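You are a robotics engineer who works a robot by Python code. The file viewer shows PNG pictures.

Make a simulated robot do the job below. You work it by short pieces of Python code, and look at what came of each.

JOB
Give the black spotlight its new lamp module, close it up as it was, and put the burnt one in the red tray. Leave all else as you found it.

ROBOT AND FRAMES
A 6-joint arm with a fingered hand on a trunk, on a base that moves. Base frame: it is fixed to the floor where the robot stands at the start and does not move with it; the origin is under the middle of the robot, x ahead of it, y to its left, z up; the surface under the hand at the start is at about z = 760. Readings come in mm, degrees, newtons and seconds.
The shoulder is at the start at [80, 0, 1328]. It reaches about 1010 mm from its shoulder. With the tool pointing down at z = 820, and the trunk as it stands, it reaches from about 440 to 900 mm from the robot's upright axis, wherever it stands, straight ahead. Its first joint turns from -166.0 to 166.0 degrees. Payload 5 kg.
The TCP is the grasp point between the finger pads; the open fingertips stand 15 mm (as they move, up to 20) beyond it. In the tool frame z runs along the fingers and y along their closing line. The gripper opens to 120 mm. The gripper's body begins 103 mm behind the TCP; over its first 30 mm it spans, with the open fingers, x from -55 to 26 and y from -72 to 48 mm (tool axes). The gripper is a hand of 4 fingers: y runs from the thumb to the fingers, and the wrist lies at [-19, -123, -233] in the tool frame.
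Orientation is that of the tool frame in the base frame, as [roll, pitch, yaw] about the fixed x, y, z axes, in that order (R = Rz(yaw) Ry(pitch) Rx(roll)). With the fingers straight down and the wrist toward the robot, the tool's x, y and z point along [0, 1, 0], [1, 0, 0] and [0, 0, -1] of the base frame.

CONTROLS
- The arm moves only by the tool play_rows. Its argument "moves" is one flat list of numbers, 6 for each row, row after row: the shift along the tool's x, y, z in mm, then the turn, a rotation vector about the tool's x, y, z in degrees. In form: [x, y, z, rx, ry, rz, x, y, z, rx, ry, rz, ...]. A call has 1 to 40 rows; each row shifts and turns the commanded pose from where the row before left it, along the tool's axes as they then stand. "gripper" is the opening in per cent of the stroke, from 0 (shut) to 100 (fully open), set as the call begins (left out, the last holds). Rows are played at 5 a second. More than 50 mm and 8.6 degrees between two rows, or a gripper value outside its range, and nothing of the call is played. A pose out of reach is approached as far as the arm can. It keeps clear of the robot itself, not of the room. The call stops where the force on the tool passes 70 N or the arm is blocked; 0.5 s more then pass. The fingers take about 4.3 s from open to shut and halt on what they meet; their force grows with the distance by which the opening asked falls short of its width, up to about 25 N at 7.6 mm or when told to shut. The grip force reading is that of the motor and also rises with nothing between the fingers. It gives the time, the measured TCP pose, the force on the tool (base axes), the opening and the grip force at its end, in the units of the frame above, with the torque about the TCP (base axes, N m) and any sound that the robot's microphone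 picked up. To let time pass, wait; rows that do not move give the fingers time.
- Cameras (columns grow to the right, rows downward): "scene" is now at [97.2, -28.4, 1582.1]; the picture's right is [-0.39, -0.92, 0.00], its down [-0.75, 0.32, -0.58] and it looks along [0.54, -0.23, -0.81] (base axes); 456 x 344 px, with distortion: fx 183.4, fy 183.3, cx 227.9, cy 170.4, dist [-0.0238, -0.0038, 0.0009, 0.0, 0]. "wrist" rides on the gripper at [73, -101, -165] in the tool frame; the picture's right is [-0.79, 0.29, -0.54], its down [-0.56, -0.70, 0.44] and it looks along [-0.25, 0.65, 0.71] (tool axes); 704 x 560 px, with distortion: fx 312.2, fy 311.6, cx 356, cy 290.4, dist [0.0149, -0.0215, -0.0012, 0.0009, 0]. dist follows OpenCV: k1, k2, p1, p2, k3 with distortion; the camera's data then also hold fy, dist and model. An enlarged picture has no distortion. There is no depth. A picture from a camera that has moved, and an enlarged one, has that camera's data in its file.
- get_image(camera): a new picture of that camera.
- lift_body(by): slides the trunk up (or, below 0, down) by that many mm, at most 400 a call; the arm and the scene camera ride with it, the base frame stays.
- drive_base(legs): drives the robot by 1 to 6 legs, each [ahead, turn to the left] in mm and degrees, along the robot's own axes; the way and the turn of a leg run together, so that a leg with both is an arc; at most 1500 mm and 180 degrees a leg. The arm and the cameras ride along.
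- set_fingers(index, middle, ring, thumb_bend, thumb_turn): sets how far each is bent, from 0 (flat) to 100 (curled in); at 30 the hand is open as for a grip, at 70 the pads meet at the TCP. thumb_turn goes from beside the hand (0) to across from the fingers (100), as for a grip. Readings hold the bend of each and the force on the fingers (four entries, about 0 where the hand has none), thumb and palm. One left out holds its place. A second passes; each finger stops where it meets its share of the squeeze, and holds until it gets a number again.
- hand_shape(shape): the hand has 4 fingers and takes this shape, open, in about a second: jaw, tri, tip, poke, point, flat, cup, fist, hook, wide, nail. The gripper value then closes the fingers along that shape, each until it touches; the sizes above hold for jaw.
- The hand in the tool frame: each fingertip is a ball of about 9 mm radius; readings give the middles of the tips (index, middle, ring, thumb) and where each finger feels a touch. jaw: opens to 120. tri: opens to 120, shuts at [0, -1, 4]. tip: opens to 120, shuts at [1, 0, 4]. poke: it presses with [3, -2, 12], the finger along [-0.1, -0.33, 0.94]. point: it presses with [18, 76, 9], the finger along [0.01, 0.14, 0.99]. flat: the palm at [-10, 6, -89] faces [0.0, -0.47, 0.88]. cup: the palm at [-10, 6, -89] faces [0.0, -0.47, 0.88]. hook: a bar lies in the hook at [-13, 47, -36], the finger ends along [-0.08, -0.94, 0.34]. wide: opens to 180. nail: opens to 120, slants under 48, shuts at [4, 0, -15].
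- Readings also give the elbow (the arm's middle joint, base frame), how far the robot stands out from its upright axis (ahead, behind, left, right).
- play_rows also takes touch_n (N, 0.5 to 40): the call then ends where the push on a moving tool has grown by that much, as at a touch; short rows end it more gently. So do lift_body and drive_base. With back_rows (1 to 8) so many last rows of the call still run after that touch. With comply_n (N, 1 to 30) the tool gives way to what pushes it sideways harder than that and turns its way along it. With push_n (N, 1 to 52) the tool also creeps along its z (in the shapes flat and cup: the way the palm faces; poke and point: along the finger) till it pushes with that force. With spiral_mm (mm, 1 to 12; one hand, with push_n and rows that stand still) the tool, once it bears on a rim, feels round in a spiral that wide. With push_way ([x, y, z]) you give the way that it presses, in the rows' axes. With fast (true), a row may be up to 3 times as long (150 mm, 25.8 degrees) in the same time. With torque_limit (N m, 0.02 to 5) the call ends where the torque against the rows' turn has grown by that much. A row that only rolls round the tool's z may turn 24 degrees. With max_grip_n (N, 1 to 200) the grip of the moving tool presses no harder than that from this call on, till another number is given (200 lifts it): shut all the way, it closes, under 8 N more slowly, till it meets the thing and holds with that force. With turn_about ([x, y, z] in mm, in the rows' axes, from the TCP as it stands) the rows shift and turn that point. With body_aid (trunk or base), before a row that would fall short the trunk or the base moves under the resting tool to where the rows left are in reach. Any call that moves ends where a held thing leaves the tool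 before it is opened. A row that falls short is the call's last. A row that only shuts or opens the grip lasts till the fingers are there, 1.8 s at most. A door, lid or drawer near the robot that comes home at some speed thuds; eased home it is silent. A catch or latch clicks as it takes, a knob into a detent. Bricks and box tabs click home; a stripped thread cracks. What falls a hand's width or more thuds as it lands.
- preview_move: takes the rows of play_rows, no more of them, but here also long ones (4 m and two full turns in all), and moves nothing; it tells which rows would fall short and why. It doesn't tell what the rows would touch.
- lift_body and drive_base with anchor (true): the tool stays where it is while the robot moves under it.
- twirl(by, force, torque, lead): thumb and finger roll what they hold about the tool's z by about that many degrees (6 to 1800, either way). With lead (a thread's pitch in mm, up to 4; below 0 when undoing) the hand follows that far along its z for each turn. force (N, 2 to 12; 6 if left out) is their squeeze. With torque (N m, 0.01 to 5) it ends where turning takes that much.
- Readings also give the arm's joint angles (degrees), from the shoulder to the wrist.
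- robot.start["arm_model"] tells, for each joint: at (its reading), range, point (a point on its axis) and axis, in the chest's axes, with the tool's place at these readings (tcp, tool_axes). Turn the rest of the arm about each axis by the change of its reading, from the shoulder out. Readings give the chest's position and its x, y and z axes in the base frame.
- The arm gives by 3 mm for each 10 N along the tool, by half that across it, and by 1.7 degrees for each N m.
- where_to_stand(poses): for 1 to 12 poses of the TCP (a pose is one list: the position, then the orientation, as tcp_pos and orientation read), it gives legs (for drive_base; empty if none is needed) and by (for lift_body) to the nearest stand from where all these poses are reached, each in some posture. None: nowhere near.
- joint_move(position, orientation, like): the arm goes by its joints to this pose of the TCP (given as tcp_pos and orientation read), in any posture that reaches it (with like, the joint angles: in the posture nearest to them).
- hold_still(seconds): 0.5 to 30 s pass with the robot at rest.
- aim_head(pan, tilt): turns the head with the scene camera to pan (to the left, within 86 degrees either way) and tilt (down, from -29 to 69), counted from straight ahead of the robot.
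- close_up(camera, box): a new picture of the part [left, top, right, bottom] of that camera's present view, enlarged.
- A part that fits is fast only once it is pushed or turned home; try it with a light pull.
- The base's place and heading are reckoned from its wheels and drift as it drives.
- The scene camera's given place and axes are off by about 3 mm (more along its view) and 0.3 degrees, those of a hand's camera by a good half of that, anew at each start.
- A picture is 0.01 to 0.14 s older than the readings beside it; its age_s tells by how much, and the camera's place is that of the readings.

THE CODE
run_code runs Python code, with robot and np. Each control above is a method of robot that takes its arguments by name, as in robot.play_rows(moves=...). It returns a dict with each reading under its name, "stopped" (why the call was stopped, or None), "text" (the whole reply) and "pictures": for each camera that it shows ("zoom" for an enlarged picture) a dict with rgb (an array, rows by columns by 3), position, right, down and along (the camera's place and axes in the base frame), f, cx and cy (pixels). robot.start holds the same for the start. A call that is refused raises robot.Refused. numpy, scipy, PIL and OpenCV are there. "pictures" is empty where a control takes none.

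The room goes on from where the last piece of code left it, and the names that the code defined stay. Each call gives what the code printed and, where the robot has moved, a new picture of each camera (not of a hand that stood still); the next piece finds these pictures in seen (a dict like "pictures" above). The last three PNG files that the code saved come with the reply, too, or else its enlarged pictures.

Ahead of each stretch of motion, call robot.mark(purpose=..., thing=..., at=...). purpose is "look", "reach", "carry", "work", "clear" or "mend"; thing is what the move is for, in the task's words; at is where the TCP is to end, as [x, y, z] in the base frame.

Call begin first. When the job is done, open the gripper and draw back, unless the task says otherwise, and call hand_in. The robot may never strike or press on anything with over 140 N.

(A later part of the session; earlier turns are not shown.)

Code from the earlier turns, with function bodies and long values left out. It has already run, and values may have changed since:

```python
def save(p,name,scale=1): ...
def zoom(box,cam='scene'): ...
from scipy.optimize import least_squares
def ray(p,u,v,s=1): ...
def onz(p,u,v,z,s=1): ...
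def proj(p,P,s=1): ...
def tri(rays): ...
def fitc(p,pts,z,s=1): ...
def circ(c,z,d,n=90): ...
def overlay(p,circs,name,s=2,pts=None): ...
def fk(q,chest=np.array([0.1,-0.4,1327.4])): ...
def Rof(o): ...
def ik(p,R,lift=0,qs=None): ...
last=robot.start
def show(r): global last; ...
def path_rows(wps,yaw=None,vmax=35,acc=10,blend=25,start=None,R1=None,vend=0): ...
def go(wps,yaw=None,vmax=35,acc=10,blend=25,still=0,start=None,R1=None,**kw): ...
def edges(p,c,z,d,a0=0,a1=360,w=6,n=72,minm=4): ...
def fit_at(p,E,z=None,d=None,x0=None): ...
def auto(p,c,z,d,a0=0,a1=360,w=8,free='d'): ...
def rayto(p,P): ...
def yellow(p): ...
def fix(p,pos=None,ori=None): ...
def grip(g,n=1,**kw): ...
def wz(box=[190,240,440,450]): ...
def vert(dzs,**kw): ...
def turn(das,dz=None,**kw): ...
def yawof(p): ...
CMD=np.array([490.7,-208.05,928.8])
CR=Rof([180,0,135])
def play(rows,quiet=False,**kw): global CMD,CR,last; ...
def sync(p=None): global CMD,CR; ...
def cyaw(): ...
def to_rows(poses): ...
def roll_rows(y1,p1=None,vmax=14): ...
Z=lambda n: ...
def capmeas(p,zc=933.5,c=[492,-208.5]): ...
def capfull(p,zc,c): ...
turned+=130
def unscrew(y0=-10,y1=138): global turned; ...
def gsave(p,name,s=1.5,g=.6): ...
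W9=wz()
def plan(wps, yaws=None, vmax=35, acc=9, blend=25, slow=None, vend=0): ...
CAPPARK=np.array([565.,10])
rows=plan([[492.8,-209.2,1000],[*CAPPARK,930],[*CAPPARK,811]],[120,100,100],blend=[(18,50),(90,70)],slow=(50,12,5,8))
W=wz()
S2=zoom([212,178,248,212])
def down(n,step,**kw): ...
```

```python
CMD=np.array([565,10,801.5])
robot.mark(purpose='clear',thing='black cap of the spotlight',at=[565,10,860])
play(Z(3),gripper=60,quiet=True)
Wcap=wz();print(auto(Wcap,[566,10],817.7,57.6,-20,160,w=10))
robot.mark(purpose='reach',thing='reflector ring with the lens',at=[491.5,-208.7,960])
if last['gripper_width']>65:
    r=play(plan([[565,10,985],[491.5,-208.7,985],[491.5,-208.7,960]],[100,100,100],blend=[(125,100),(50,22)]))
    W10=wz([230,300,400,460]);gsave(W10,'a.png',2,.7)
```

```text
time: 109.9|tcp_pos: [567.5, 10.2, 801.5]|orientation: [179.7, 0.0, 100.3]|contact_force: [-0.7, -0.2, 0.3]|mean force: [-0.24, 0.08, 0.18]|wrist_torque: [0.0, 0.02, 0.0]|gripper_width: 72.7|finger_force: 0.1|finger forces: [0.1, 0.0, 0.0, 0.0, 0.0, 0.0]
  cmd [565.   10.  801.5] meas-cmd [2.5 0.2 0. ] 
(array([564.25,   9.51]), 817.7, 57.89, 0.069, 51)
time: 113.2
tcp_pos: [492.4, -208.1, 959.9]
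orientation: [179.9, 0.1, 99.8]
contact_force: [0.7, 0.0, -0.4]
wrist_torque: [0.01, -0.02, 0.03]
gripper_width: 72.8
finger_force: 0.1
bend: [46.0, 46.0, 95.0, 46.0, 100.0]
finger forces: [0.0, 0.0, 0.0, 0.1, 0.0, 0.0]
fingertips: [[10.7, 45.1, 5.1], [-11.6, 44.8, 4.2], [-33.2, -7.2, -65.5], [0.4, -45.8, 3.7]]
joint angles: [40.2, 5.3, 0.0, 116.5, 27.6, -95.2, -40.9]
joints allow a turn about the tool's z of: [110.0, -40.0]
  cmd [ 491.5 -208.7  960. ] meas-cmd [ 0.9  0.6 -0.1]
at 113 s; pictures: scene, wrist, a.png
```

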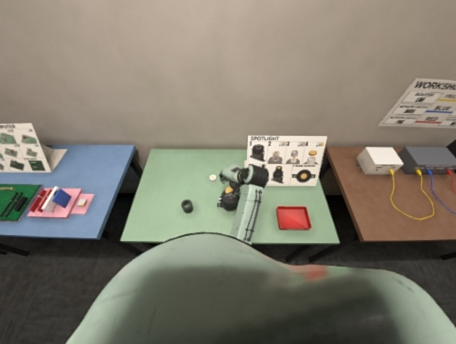

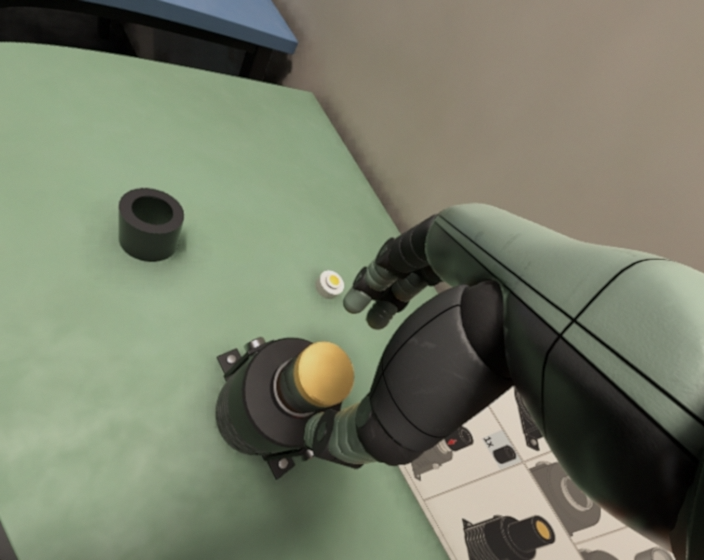

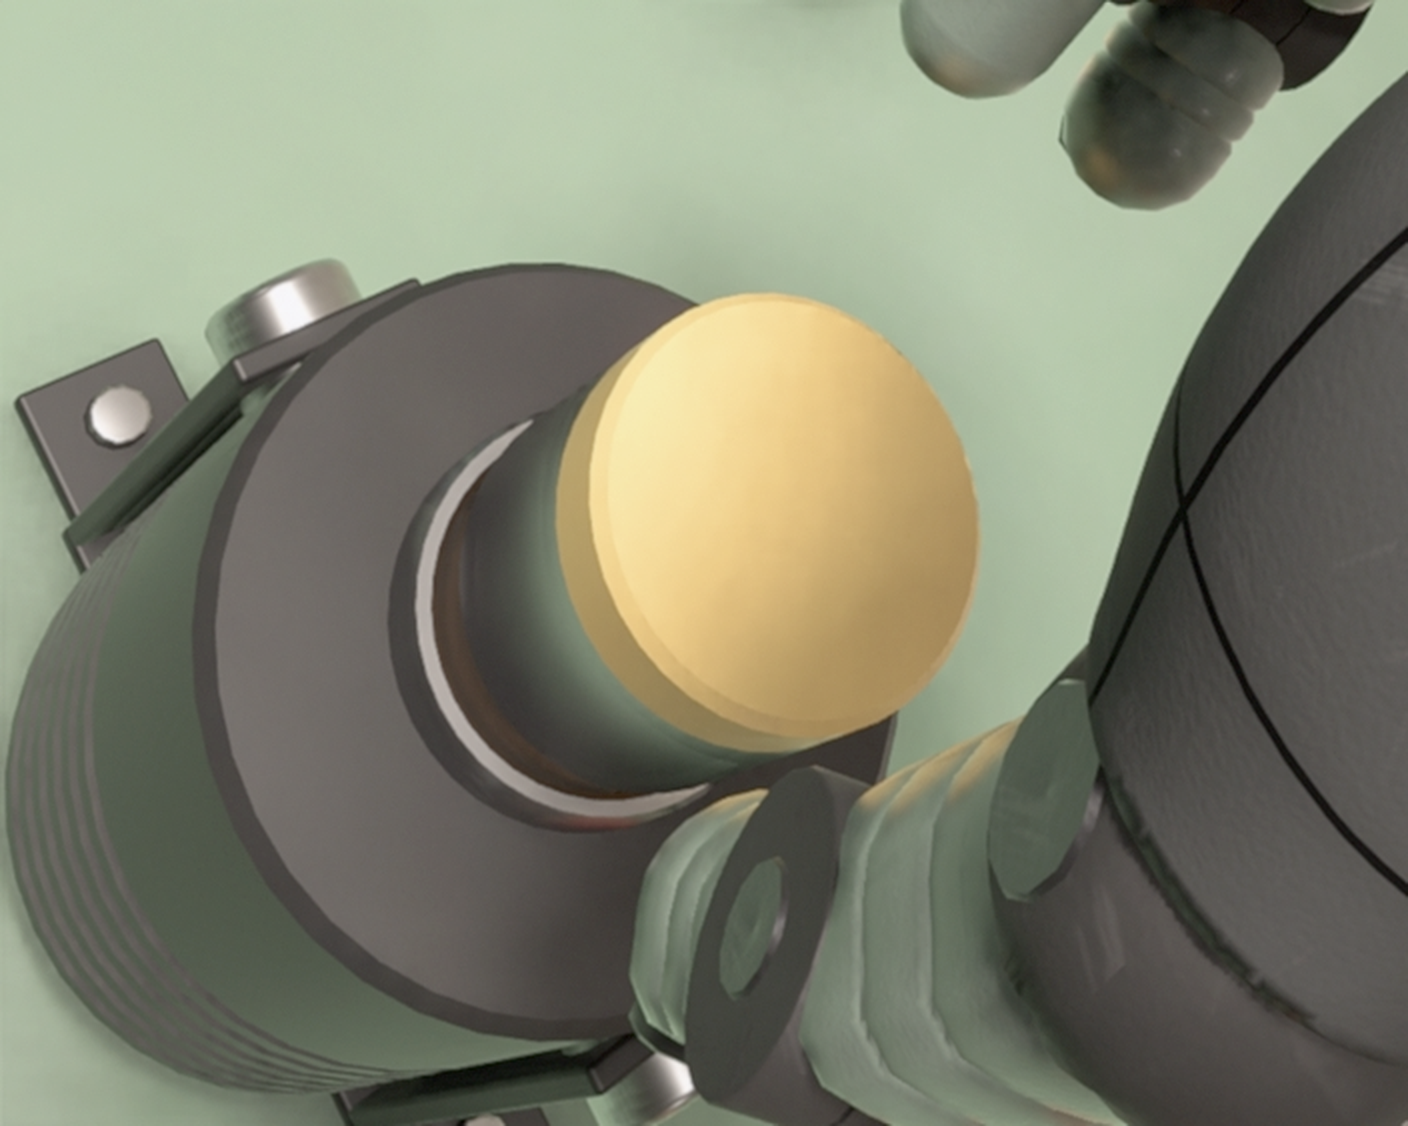

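```python
def body(p,c=[491.3,-208.7],w=14):
    y=yawof(p)-90
    b=auto(p,c,876.5,86.2,80+y,185+y,w=w);Eb=edges(p,*b[:3],80+y,185+y,w=3)
    return fit_at(p,Eb,z=876.5,d=86.2,x0=c)[0],b
def coax(p,pts,c,s=2):
    def f(x): return [np.linalg.norm(onz(p,u,v,x[0],s)[:2]-c)-x[1]/2 for u,v in pts]
    q=least_squares(f,[900,42]);return q.x,np.abs(q.fun).max().round(2)
print(fitc(W10,[(216,630),(250,480),(330,355),(520,275),(250,800),(330,925),(450,1000),(570,1020)],876.5,2))
cb=fitc(W10,[(216,630),(250,480),(330,355),(520,275),(250,800),(330,925),(450,1000),(570,1020)],876.5,2)[0]
cb,b=body(W10,cb,4);print(cb,b)
print('lens top',coax(W10,[(608,500),(770,300),(975,530),(810,720),(650,630)],cb))
print('lens upper edge',coax(W10,[(589,490),(770,293),(979,540),(800,738),(640,640)],cb))
print('lens lower edge',coax(W10,[(556,510),(590,385),(600,650),(760,752),(680,727)],cb))
print('ring lower edge',coax(W10,[(460,570),(475,495),(490,690),(560,762),(620,788)],cb))
print('collar inner',coax(W10,[(432,600),(465,485),(465,715),(540,782),(620,800)],cb))
print('collar outer',coax(W10,[(416,600),(460,470),(452,720),(540,797),(620,817),(530,420)],cb))
print('collar foot',coax(W10,[(388,620),(425,740),(510,812),(600,833),(420,510)],cb))
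print(auto(W10,cb,929,44,w=14))
```

```text
(array([ 490.52, -208.05]), np.float64(85.99675096945019), np.float64(0.23429058221173332))
[ 490.76 -208.05] (array([ 490.69, -208.  ]), 876.5, 86.05, 0.045, 72)
lens top (array([929.46,  42.52]), np.float64(0.18))
lens upper edge (array([928.36,  44.98]), np.float64(0.25))
lens lower edge (array([922.29,  46.45]), np.float64(0.16))
ring lower edge (array([895.08,  45.2 ]), np.float64(0.21))
collar inner (array([884.96,  43.96]), np.float64(0.27))
collar outer (array([884.36,  46.78]), np.float64(0.34))
collar foot (array([876.99,  47.88]), np.float64(0.3))
(array([ 490.3 , -207.86]), 929.0, 44.92, 0.053, 72)
at 113 s; pictures: none, as the robot has not moved
```

```python
robot.mark(purpose='reach',thing='reflector ring with the lens',at=[492,-208.7,913])
r=play(plan([[492,-208.7,913]],vmax=18,acc=6),gripper=50)
W11=wz([230,280,420,450]);gsave(W11,'a.png',1.5,.7)
print(body(W11,[490.8,-208.2],6),auto(W11,[490.5,-208],929,44.9,-20,160,w=10))
```

```text
time: 114.7
tcp_pos: [492.4, -208.5, 911.9]
orientation: [179.9, 0.1, 99.8]
contact_force: [1.1, -0.4, 0.2]
wrist_torque: [-0.01, 0.03, 0.01]
gripper_width: 59.3
finger_force: 0.0
bend: [50.0, 50.0, 95.0, 51.0, 100.0]
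finger forces: [0.0, 0.1, 0.0, 0.0, 0.0, 0.0]
fingertips: [[11.1, 38.5, 5.3], [-11.3, 38.8, 4.5], [-33.2, -7.2, -65.5], [0.1, -39.7, 3.7]]
joint angles: [40.1, 2.9, 0.0, 111.0, 27.4, -88.1, -44.6]
joints allow a turn about the tool's z of: [120.0, -50.0]
  cmd [ 492.  -208.7  913. ] meas-cmd [ 0.4  0.2 -1.1] 
(array([ 490.42, -208.61]), (array([ 490.3 , -208.51]), 876.5, 85.93, 0.044, 69)) (array([ 489.76, -208.38]), 929.0, 44.84, 0.048, 72)
at 115 s; pictures: scene, wrist, a.png
```

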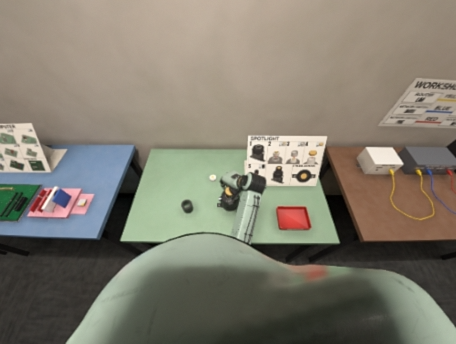

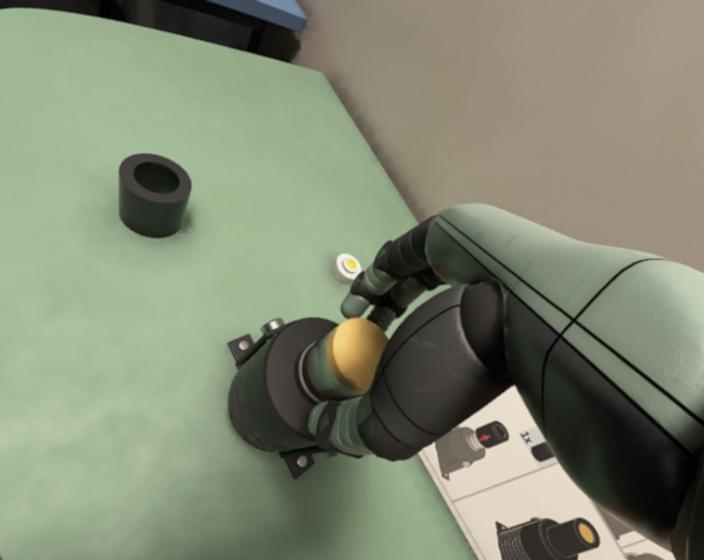

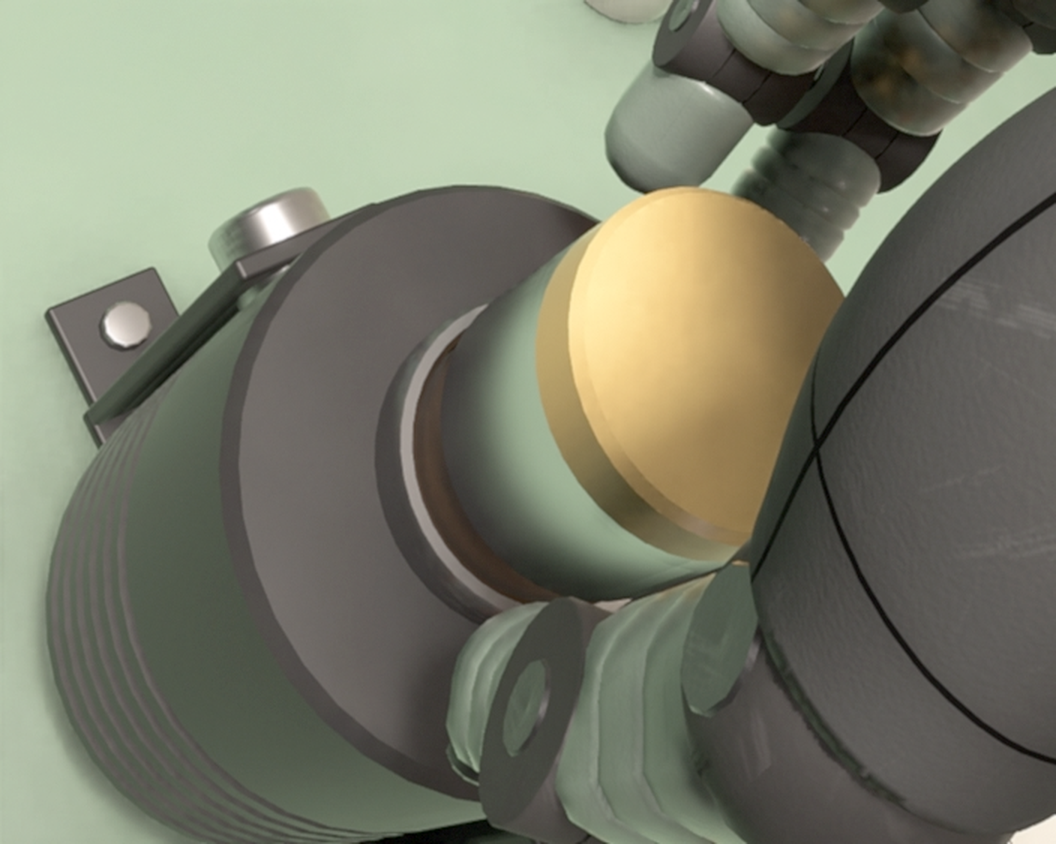

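```python
r=play(Z(4),gripper=0,max_grip_n=7)
W12=wz([230,280,420,450]);gsave(W12,'a.png',1.5,.7)
print(body(W12,[490.8,-208.2],6),auto(W12,[490.2,-208.3],929,44.9,-20,160,w=8))
```

```text
time: 117.0
tcp_pos: [492.4, -208.6, 912.0]
orientation: [179.9, 0.2, 99.8]
contact_force: [0.8, -0.4, 0.1]
mean force: [-0.01, -0.02, 0.1]
wrist_torque: [0.0, 0.02, 0.0]
gripper_width: 36.3
finger_force: 6.9
bend: [58.0, 58.0, 100.0, 57.0, 100.0]
finger forces: [4.1, 3.3, 0.0, 0.0, 7.3, 0.0]
fingertips: [[10.7, 26.1, 4.6], [-10.7, 26.7, 5.8], [-33.3, -6.1, -76.5], [-0.7, -31.3, 3.4]]
touch: [[9.5, 19.9, 5.4], [-9.2, 21.0, 5.8], -, [1.5, -23.3, 4.0]]
joint angles: [40.1, 2.8, 0.0, 111.0, 27.4, -88.1, -44.6]
joints allow a turn about the tool's z of: [120.0, -50.0]
  cmd [ 492.  -208.7  913. ] meas-cmd [ 0.4  0.1 -1. ] 
(array([ 490.5 , -208.57]), (array([ 490.38, -208.48]), 876.5, 85.95, 0.043, 72)) (array([ 489.08, -208.72]), 929.0, 44.88, 0.048, 72)
at 117 s; pictures: scene, wrist, a.png
```

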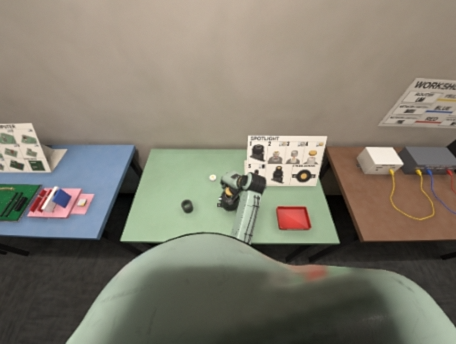

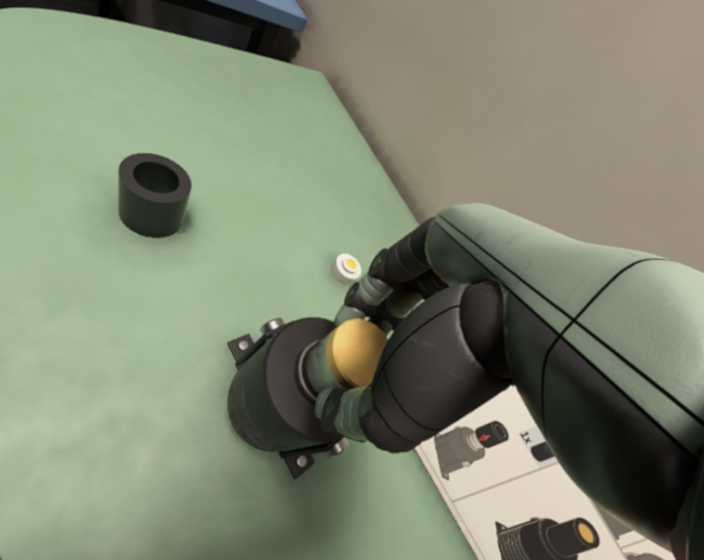

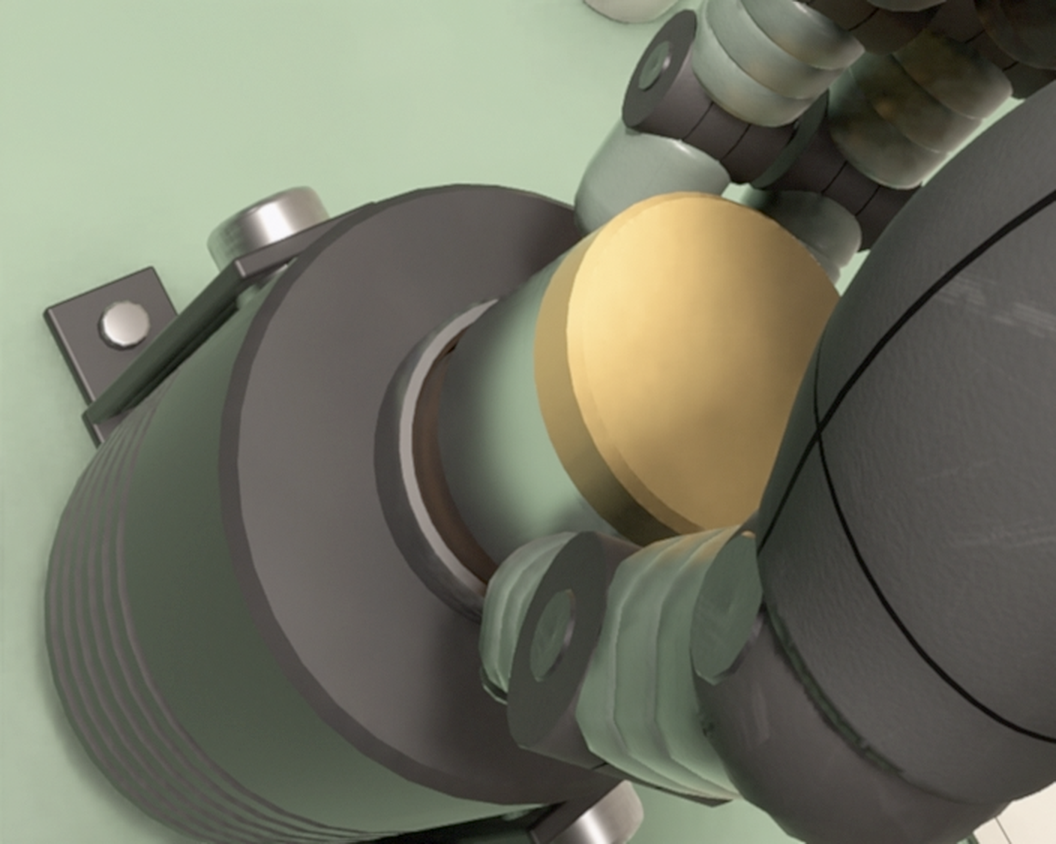

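```python
RINGPARK=np.array([590.,-75])
robot.mark(purpose='carry',thing='reflector ring with the lens',at=[*RINGPARK,779])
r=play(to_rows([(CMD+[0,0,d],CR) for d in (1.5,4.5,9,14)]),touch_n=4,quiet=True)
W13=wz([230,280,420,450]);gsave(W13,'a.png',1.5,.7)
if not r['stopped'] and r['contact_force'][2]>-2.5:
    r=play(plan([[492,-208.7,950],[*RINGPARK,950],[*RINGPARK,803]],vmax=28,acc=6,blend=[(20,35),(55,80)]))
    W14=wz([230,280,420,450]);gsave(W14,'b.png',1.5,.7)
    S3=zoom([212,178,248,212]);save(S3,'c.png',2.5)
```

```text
time: 118.2|tcp_pos: [492.9, -208.3, 927.9]|orientation: [179.9, 0.2, 99.8]|contact_force: [0.3, 0.5, -0.4]|wrist_torque: [0.0, 0.02, -0.01]|gripper_width: 36.3|finger_force: 7.4|finger forces: [4.1, 3.3, 0.1, 0.0, 7.3, 0.1]
  cmd [ 492.  -208.7  927. ] meas-cmd [0.9 0.4 0.9] 
time: 121.7
tcp_pos: [591.7, -75.9, 801.2]
orientation: [180.0, 0.1, 99.8]
contact_force: [-0.4, -0.8, -0.3]
wrist_torque: [-0.01, -0.01, -0.01]
gripper_width: 35.1
finger_force: 7.2
bend: [58.0, 59.0, 100.0, 57.0, 100.0]
finger forces: [4.1, 3.3, 0.1, 0.1, 7.3, 0.0]
fingertips: [[10.7, 26.1, 4.6], [-10.7, 26.7, 5.8], [-33.0, -4.4, -76.7], [1.6, -30.7, 4.1]]
touch: [[9.9, 20.4, 5.4], [-9.2, 19.5, 4.2], -, [0.4, -23.9, 3.8]]
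joint angles: [16.3, 4.1, 0.0, 90.8, 17.4, -61.9, -29.9]
joints allow a turn about the tool's z of: [170.0, -120.0]
  cmd [590. -75. 803.] meas-cmd [ 1.7 -0.9 -1.8]
at 122 s; pictures: scene, wrist, a.png, b.png, c.png
```

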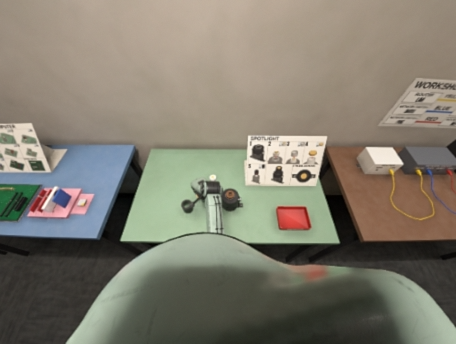

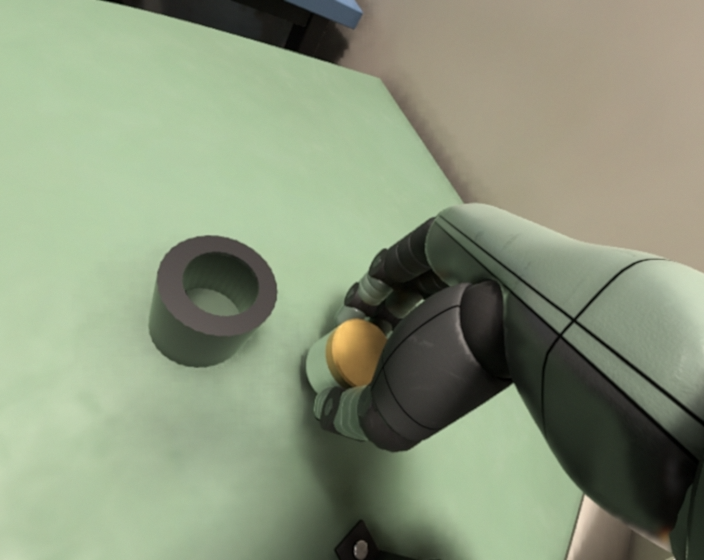

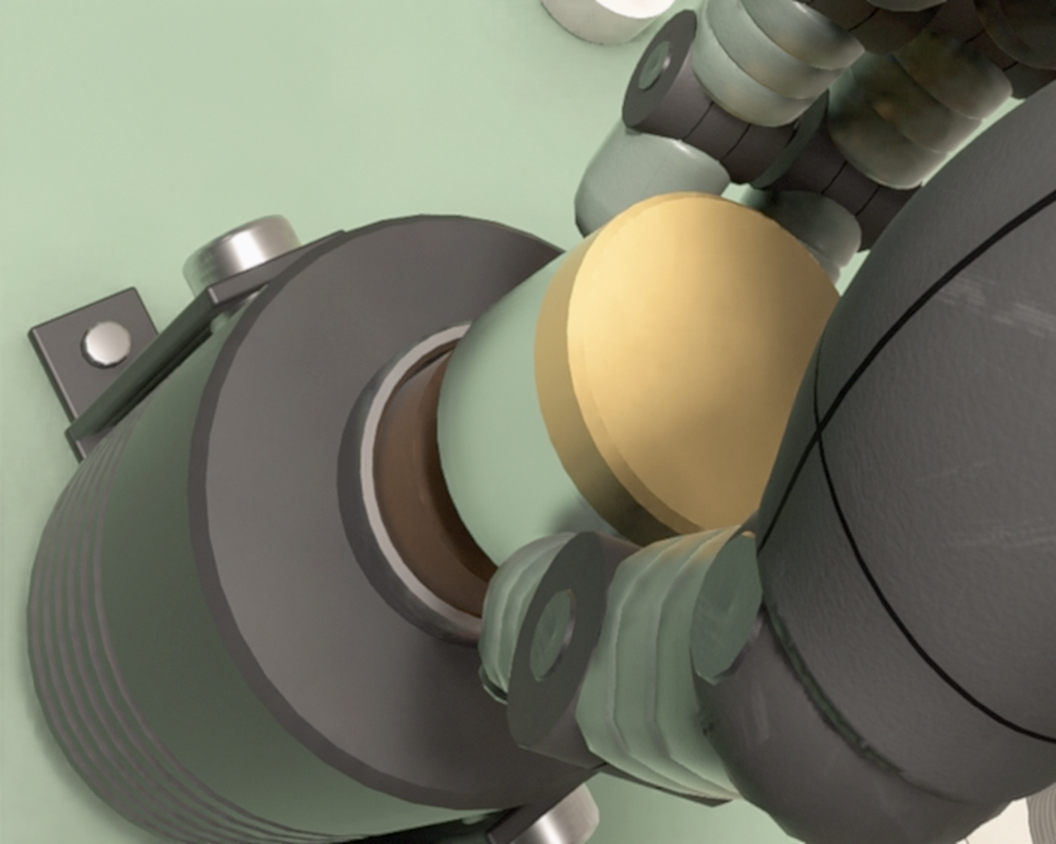

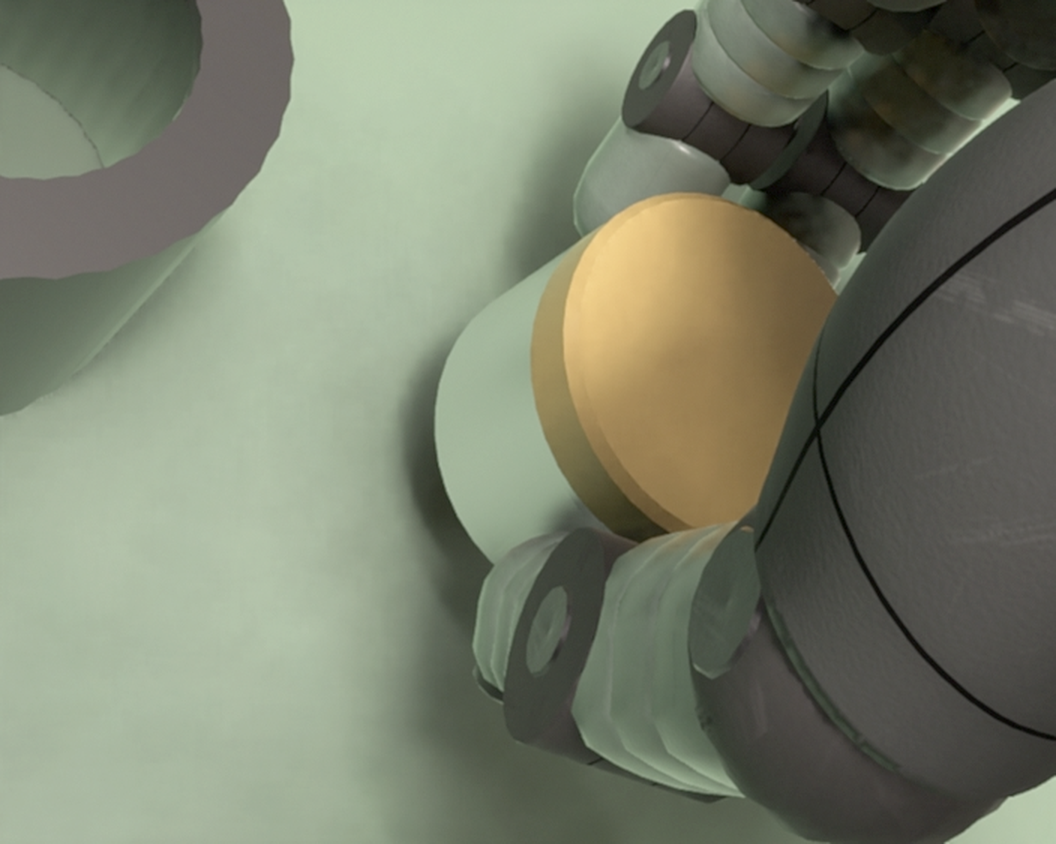

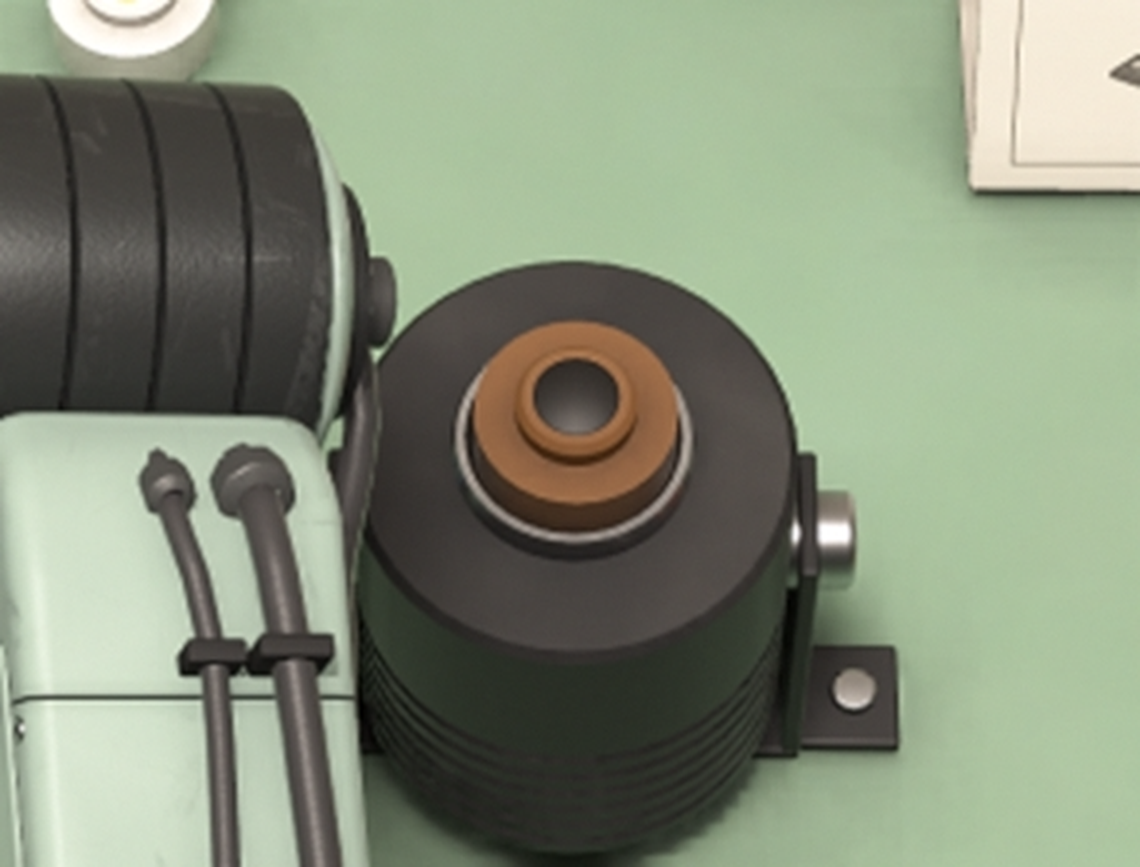

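```python
def lower(zs,**kw): return play(to_rows([([CMD[0],CMD[1],z],CR) for z in zs]),**kw)
r=lower([799,794,789,785.5,783,781.5,780,778.7,777.4,776.1,774.8],touch_n=2)
```

```text
time: 124.1
tcp_pos: [590.6, -74.0, 779.2]
orientation: [179.9, 0.2, 99.8]
contact_force: [0.6, 0.1, 0.3]
wrist_torque: [0.0, 0.06, -0.01]
gripper_width: 35.4
finger_force: 6.6
shape: tri
bend: [58.0, 59.0, 100.0, 57.0, 100.0]
finger forces: [4.1, 3.5, 0.1, 0.0, 7.3, 0.1]
fingertips: [[10.7, 26.1, 4.6], [-10.7, 26.7, 5.8], [-33.0, -4.4, -76.7], [0.3, -31.0, 3.8]]
touch: [[9.7, 18.1, 4.5], [-8.7, 18.4, 4.7], -, [1.2, -23.6, 4.3]]
joint angles: [16.2, 4.3, 0.0, 86.8, 18.0, -58.2, -31.2]
elbow: [148.2, -18.4, 1046.9]
joints allow a turn about the tool's z of: [160.0, -110.0]
trunk travel left (down, up): [-727.0, 113.0]
robot x, y, heading: [1.6, -2.1, 0.1]
stands out: [666.0, 296.0, 338.0, 338.0]
chest position: [-0.3, -0.8, 1447.9]
chest axes: [[1.0, 0.0, 0.0], [0.0, 1.0, 0.0001], [0.0, -0.0001, 1.0]]
head pan, tilt: [-22.9, 54.3]
stopped in row 9: the force on the tool changed by as much as was asked; the commanded pose now lies on the row's line, as far along as the tool got
  cmd [590.  -75.  774.8] meas-cmd [0.6 1.  4.4] STOPPED
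at 124 s; pictures: scene, wrist
```

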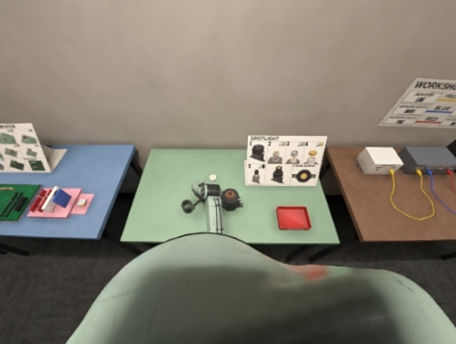

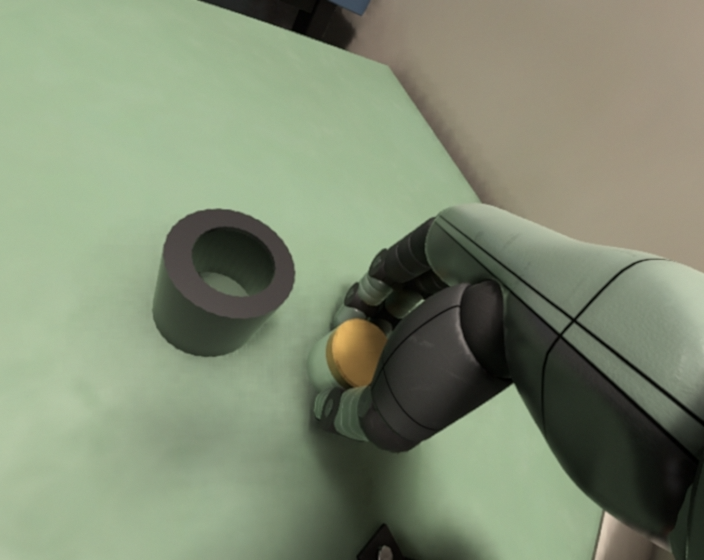

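```python
CMD=np.array([590,-75,779.3])
robot.mark(purpose='clear',thing='reflector ring with the lens',at=[590,-75,830])
play(Z(3),gripper=50,quiet=True)
Wring=wz([230,280,420,450]);print(auto(Wring,[588,-74.5],795.7,44.9,-20,160,w=10))
if last['gripper_width']>54:
    robot.mark(purpose='reach',thing='burnt lamp module',at=[492,-208.6,897])
    r=play(plan([[590,-75,945],[492.2,-208.6,945],[492.2,-208.6,912]],blend=[(90,60),(50,28)]),gripper=48)
    W15=wz([230,280,420,450]);gsave(W15,'a.png',2,.7);print(body(W15,[490.8,-208.2],8))
```

```text
time: 125.9|tcp_pos: [590.6, -74.0, 778.9]|orientation: [179.9, 0.2, 99.8]|contact_force: [0.5, -0.3, -0.1]|mean force: [0.18, 0.1, 0.13]|wrist_torque: [0.02, -0.01, 0.0]|gripper_width: 58.9|finger_force: 0.1|finger forces: [0.1, 0.0, 0.1, 0.1, 0.0, 0.1]
  cmd [590.  -75.  779.3] meas-cmd [ 0.6  1.  -0.4] 
(array([587.32, -74.16]), 795.7, 45.2, 0.045, 72)
time: 129.0
tcp_pos: [492.6, -208.8, 912.2]
orientation: [179.9, 0.1, 99.8]
contact_force: [0.0, 0.3, 0.3]
wrist_torque: [-0.03, 0.02, 0.0]
gripper_width: 57.7
finger_force: 0.0
bend: [50.0, 51.0, 95.0, 52.0, 100.0]
finger forces: [0.1, 0.0, 0.1, 0.0, 0.0, 0.0]
fingertips: [[10.8, 38.0, 5.0], [-10.9, 37.3, 4.6], [-32.9, -8.7, -65.5], [-0.1, -38.5, 4.2]]
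joint angles: [40.1, 2.8, 0.0, 111.0, 27.5, -88.1, -44.6]
joints allow a turn about the tool's z of: [120.0, -50.0]
  cmd [ 492.2 -208.6  912. ] meas-cmd [ 0.4 -0.2  0.2] 
(array([ 491.06, -208.95]), (array([ 491.04, -208.94]), 876.5, 86.17, 0.049, 68))
at 129 s; pictures: scene, wrist, a.png
```

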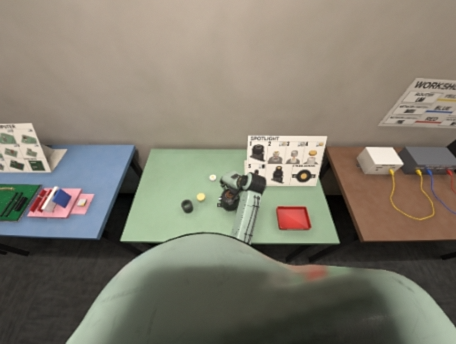

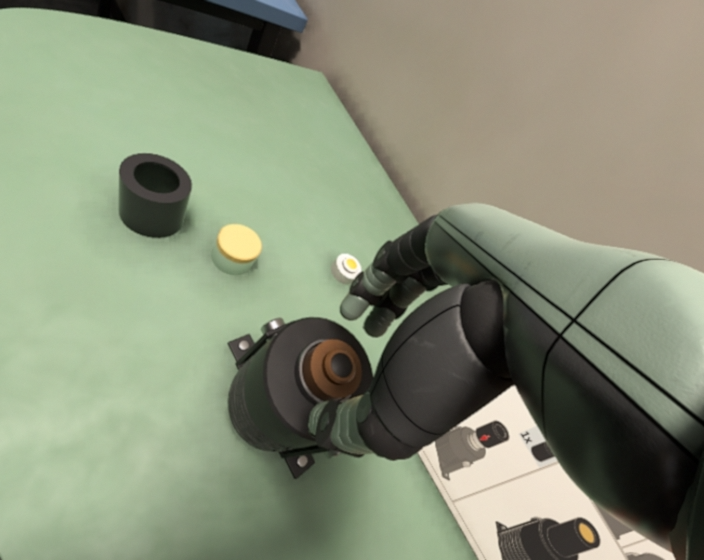

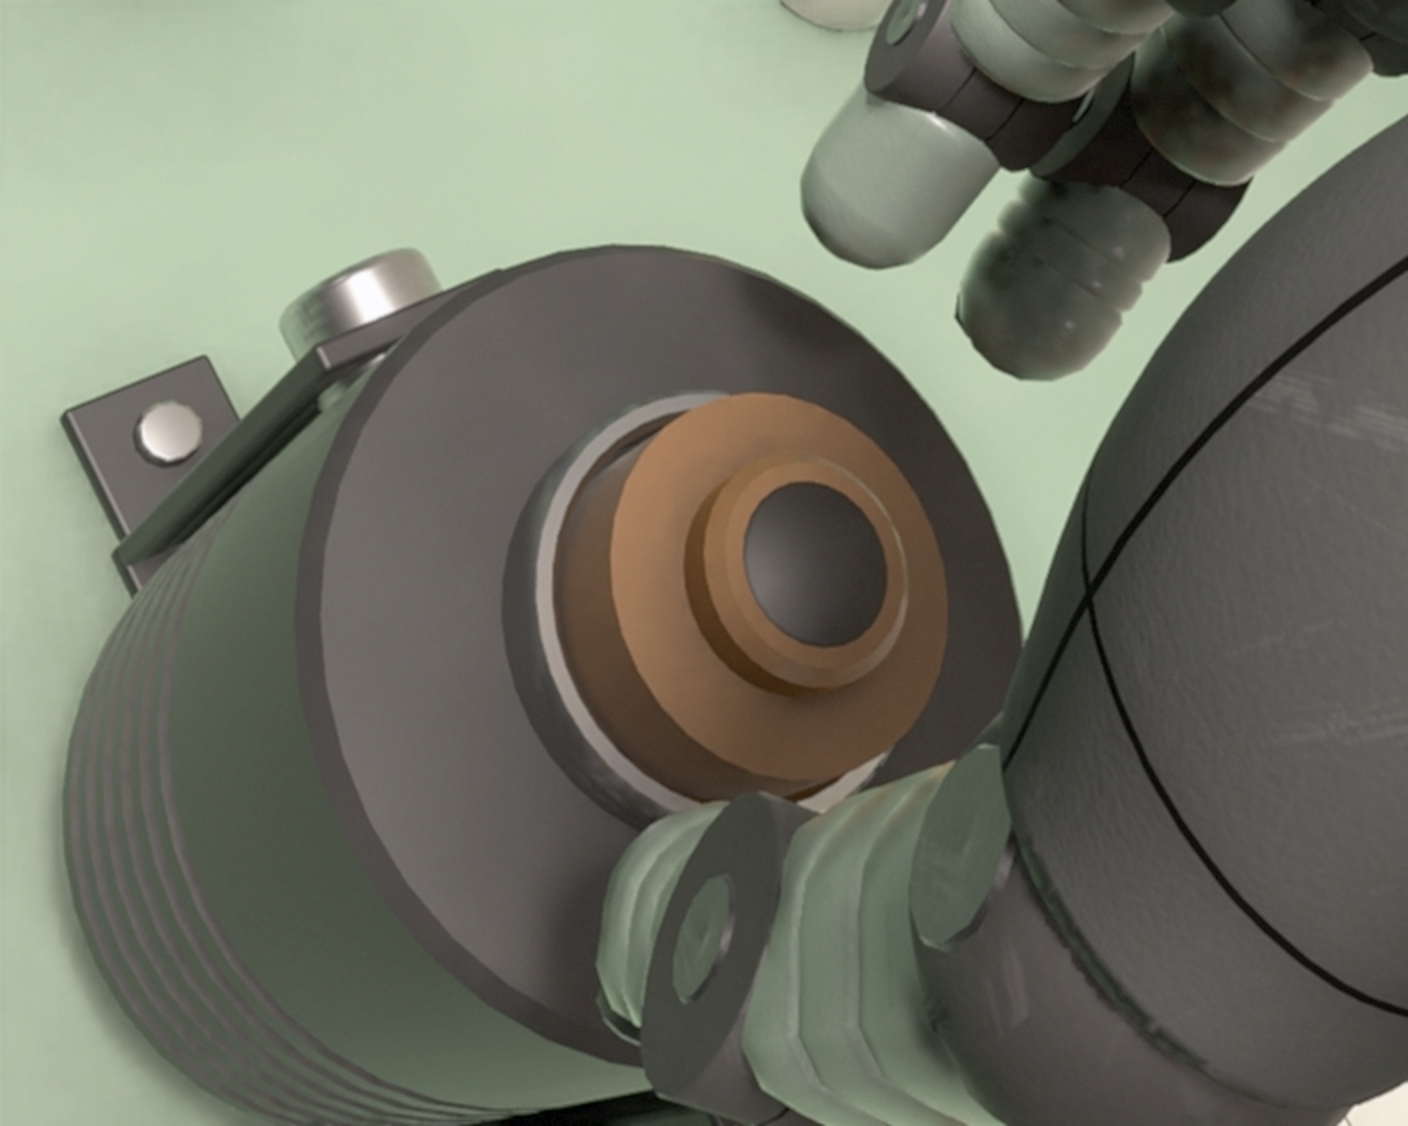

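```python
cb=body(W15,[491,-208.9],4)[0]
pts=[(611,555),(650,440),(755,393),(900,470),(947,620),(900,742),(810,779),(680,720)]
print('mod top',coax(W15,pts,cb),fitc(W15,pts,894.5,2))
print('collar inner',coax(W15,[(553,590),(580,485),(630,432),(670,415),(580,700),(630,760),(700,800),(820,790),(850,771)],cb))
print('collar outer',coax(W15,[(535,590),(565,470),(630,410),(705,392),(565,705),(620,772),(665,805),(850,797),(885,760)],cb))
print('collar foot',coax(W15,[(502,610),(520,520),(535,720),(590,792),(640,826)],cb))
print('boss top',coax(W15,[(744,555),(803,481),(888,572),(830,646)],cb))
print('boss foot',coax(W15,[(685,565),(705,500),(720,652),(800,696)],cb))
print(auto(W15,cb,894.5,40,w=6),auto(W15,cb,894.5,40,w=6,free='z'))
```

```text
mod top (array([894.03,  40.25]), np.float64(0.58)) (array([ 490.6 , -209.12]), np.float64(40.119685453991565), np.float64(0.1674192483028508))
collar inner (array([883.44,  42.83]), np.float64(0.22))
collar outer (array([883.95,  46.94]), np.float64(0.24))
collar foot (array([877.48,  48.07]), np.float64(0.36))
boss top (array([900.07,  17.  ]), np.float64(0.43))
boss foot (array([894.74,  24.32]), np.float64(0.41))
(array([ 490.45, -209.06]), 894.5, 40.14, 0.049, 72) (array([ 490.07, -208.87]), 895.13, 40.0, 0.049, 72)
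at 129 s; pictures: none, as the robot has not moved
```

```python
robot.mark(purpose='reach',thing='burnt lamp module',at=[492.2,-208.8,895.8])
r=play(plan([[492.2,-208.8,895.8]],vmax=8,acc=4),gripper=44,quiet=True)
W16=wz([230,280,420,450]);print(body(W16,[491,-208.7],8))
if abs(last['tcp_pos'][2]-895.8)<1.2:
    r=play(Z(4),gripper=0,max_grip_n=7)
W17=wz([230,280,420,450]);gsave(W17,'a.png',1.5,.7);print(body(W17,[491,-208.7],8),auto(W17,[490.5,-209],894.5,40,-30,160,w=8))
```

```text
time: 130.3|tcp_pos: [493.3, -208.7, 896.1]|orientation: [179.9, 0.2, 99.8]|contact_force: [0.3, -0.4, -0.1]|wrist_torque: [-0.02, 0.01, 0.02]|gripper_width: 52.9|finger_force: 0.1|finger forces: [0.0, 0.0, 0.0, 0.1, 0.0, 0.1]
  cmd [ 492.2 -208.8  895.8] meas-cmd [1.1 0.1 0.3] 
(array([ 491.62, -208.53]), (array([ 491.74, -208.65]), 876.5, 86.49, 0.044, 70))
time: 132.4
tcp_pos: [493.9, -209.0, 897.0]
orientation: [179.7, 0.1, 99.9]
contact_force: [2.5, 1.0, 0.6]
mean force: [1.44, 0.4, 0.66]
wrist_torque: [0.01, -0.04, 0.02]
gripper_width: 31.7
finger_force: 7.5
bend: [60.0, 59.0, 100.0, 58.0, 100.0]
finger forces: [4.6, 4.6, 0.0, 0.0, 5.7, 0.0]
fingertips: [[10.1, 22.6, 5.3], [-10.9, 24.4, 5.4], [-32.5, -7.2, -74.6], [-0.4, -27.7, 3.0]]
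touch: [[7.8, 17.0, 5.2], [-6.2, 20.7, 12.8], -, [-0.1, -20.2, 2.8]]
joint angles: [40.1, 2.2, 0.0, 108.9, 27.6, -85.5, -45.9]
joints allow a turn about the tool's z of: [130.0, -60.0]
  cmd [ 492.2 -208.8  895.8] meas-cmd [ 1.7 -0.2  1.2] 
(array([ 491.38, -208.78]), (array([ 491.55, -208.91]), 876.5, 86.58, 0.044, 70)) (array([ 492.02, -209.56]), 894.5, 40.07, 0.101, 72)
at 132 s; pictures: scene, wrist, a.png
```

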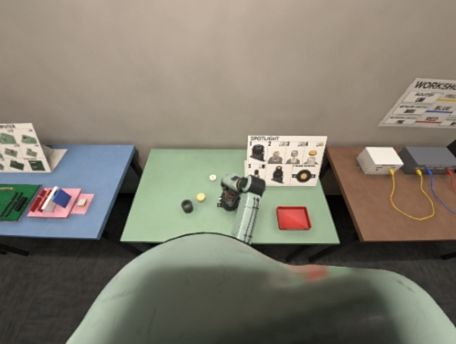

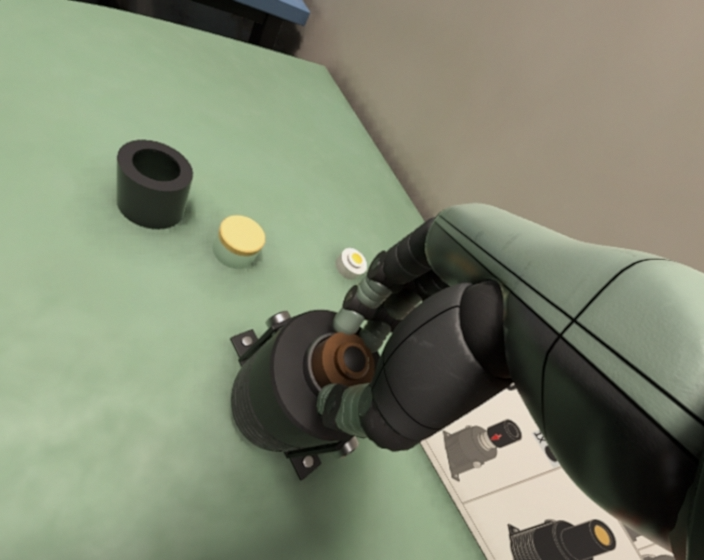

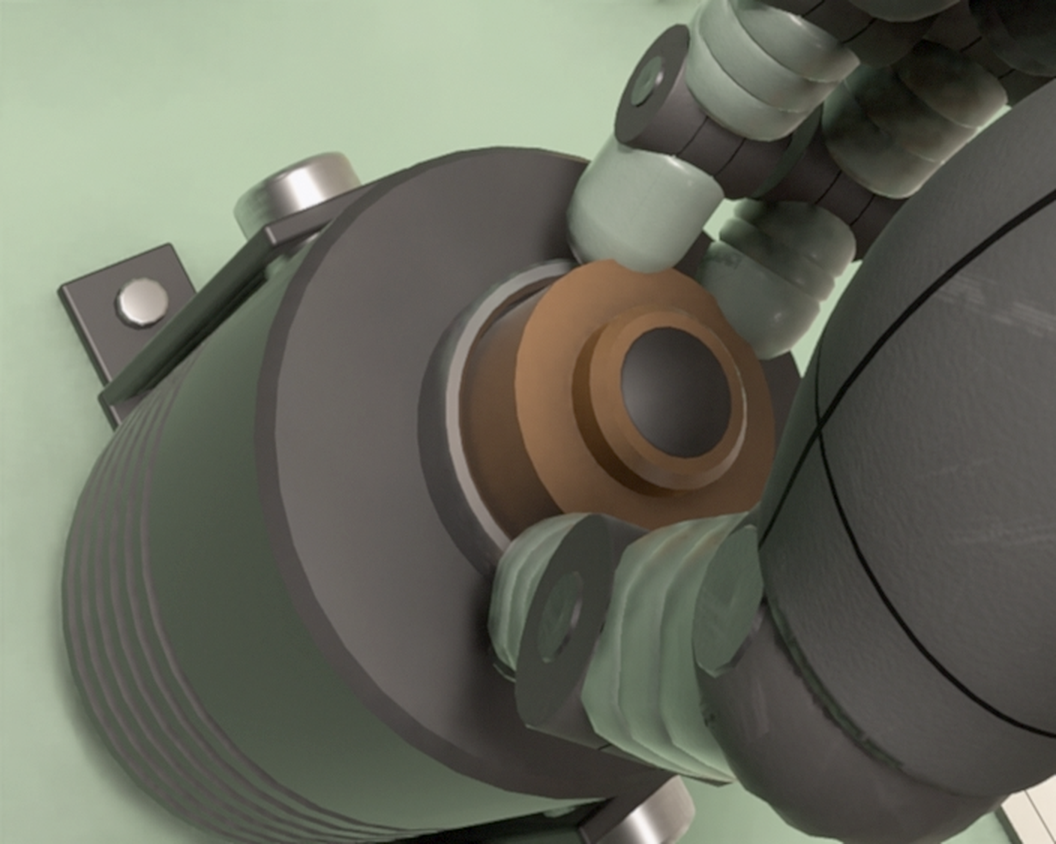

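```python
TRAY=np.array([291.,-480])
robot.mark(purpose='carry',thing='burnt lamp module',at=[*TRAY,785])
r=play(to_rows([(CMD+[0.3,0,d],CR) for d in (1,2.2,4,7,11,16)]),touch_n=5)
W18=wz([230,280,420,450]);gsave(W18,'a.png',1.5,.7)
S4=zoom([268,198,322,238]);save(S4,'b.png',2)
```

```text
time: 134.1
tcp_pos: [493.8, -208.6, 912.0]
orientation: [179.8, 0.1, 99.8]
contact_force: [0.2, -0.3, 0.1]
wrist_torque: [0.01, 0.01, 0.04]
gripper_width: 32.1
finger_force: 7.3
bend: [61.0, 61.0, 100.0, 58.0, 100.0]
finger forces: [4.0, 2.5, 0.1, 0.0, 6.5, 0.0]
fingertips: [[10.1, 22.6, 5.3], [-12.1, 24.2, 5.1], [-33.3, -5.0, -76.9], [-0.1, -27.7, 4.1]]
touch: [[8.2, 16.9, 4.6], [-9.0, 16.6, 4.2], -, [0.3, -20.9, 2.3]]
joint angles: [40.0, 2.9, 0.0, 110.8, 27.4, -87.9, -44.6]
joints allow a turn about the tool's z of: [120.0, -50.0]
  cmd [ 492.5 -208.8  911.8] meas-cmd [1.3 0.2 0.2]
at 134 s; pictures: scene, wrist, a.png, b.png
```

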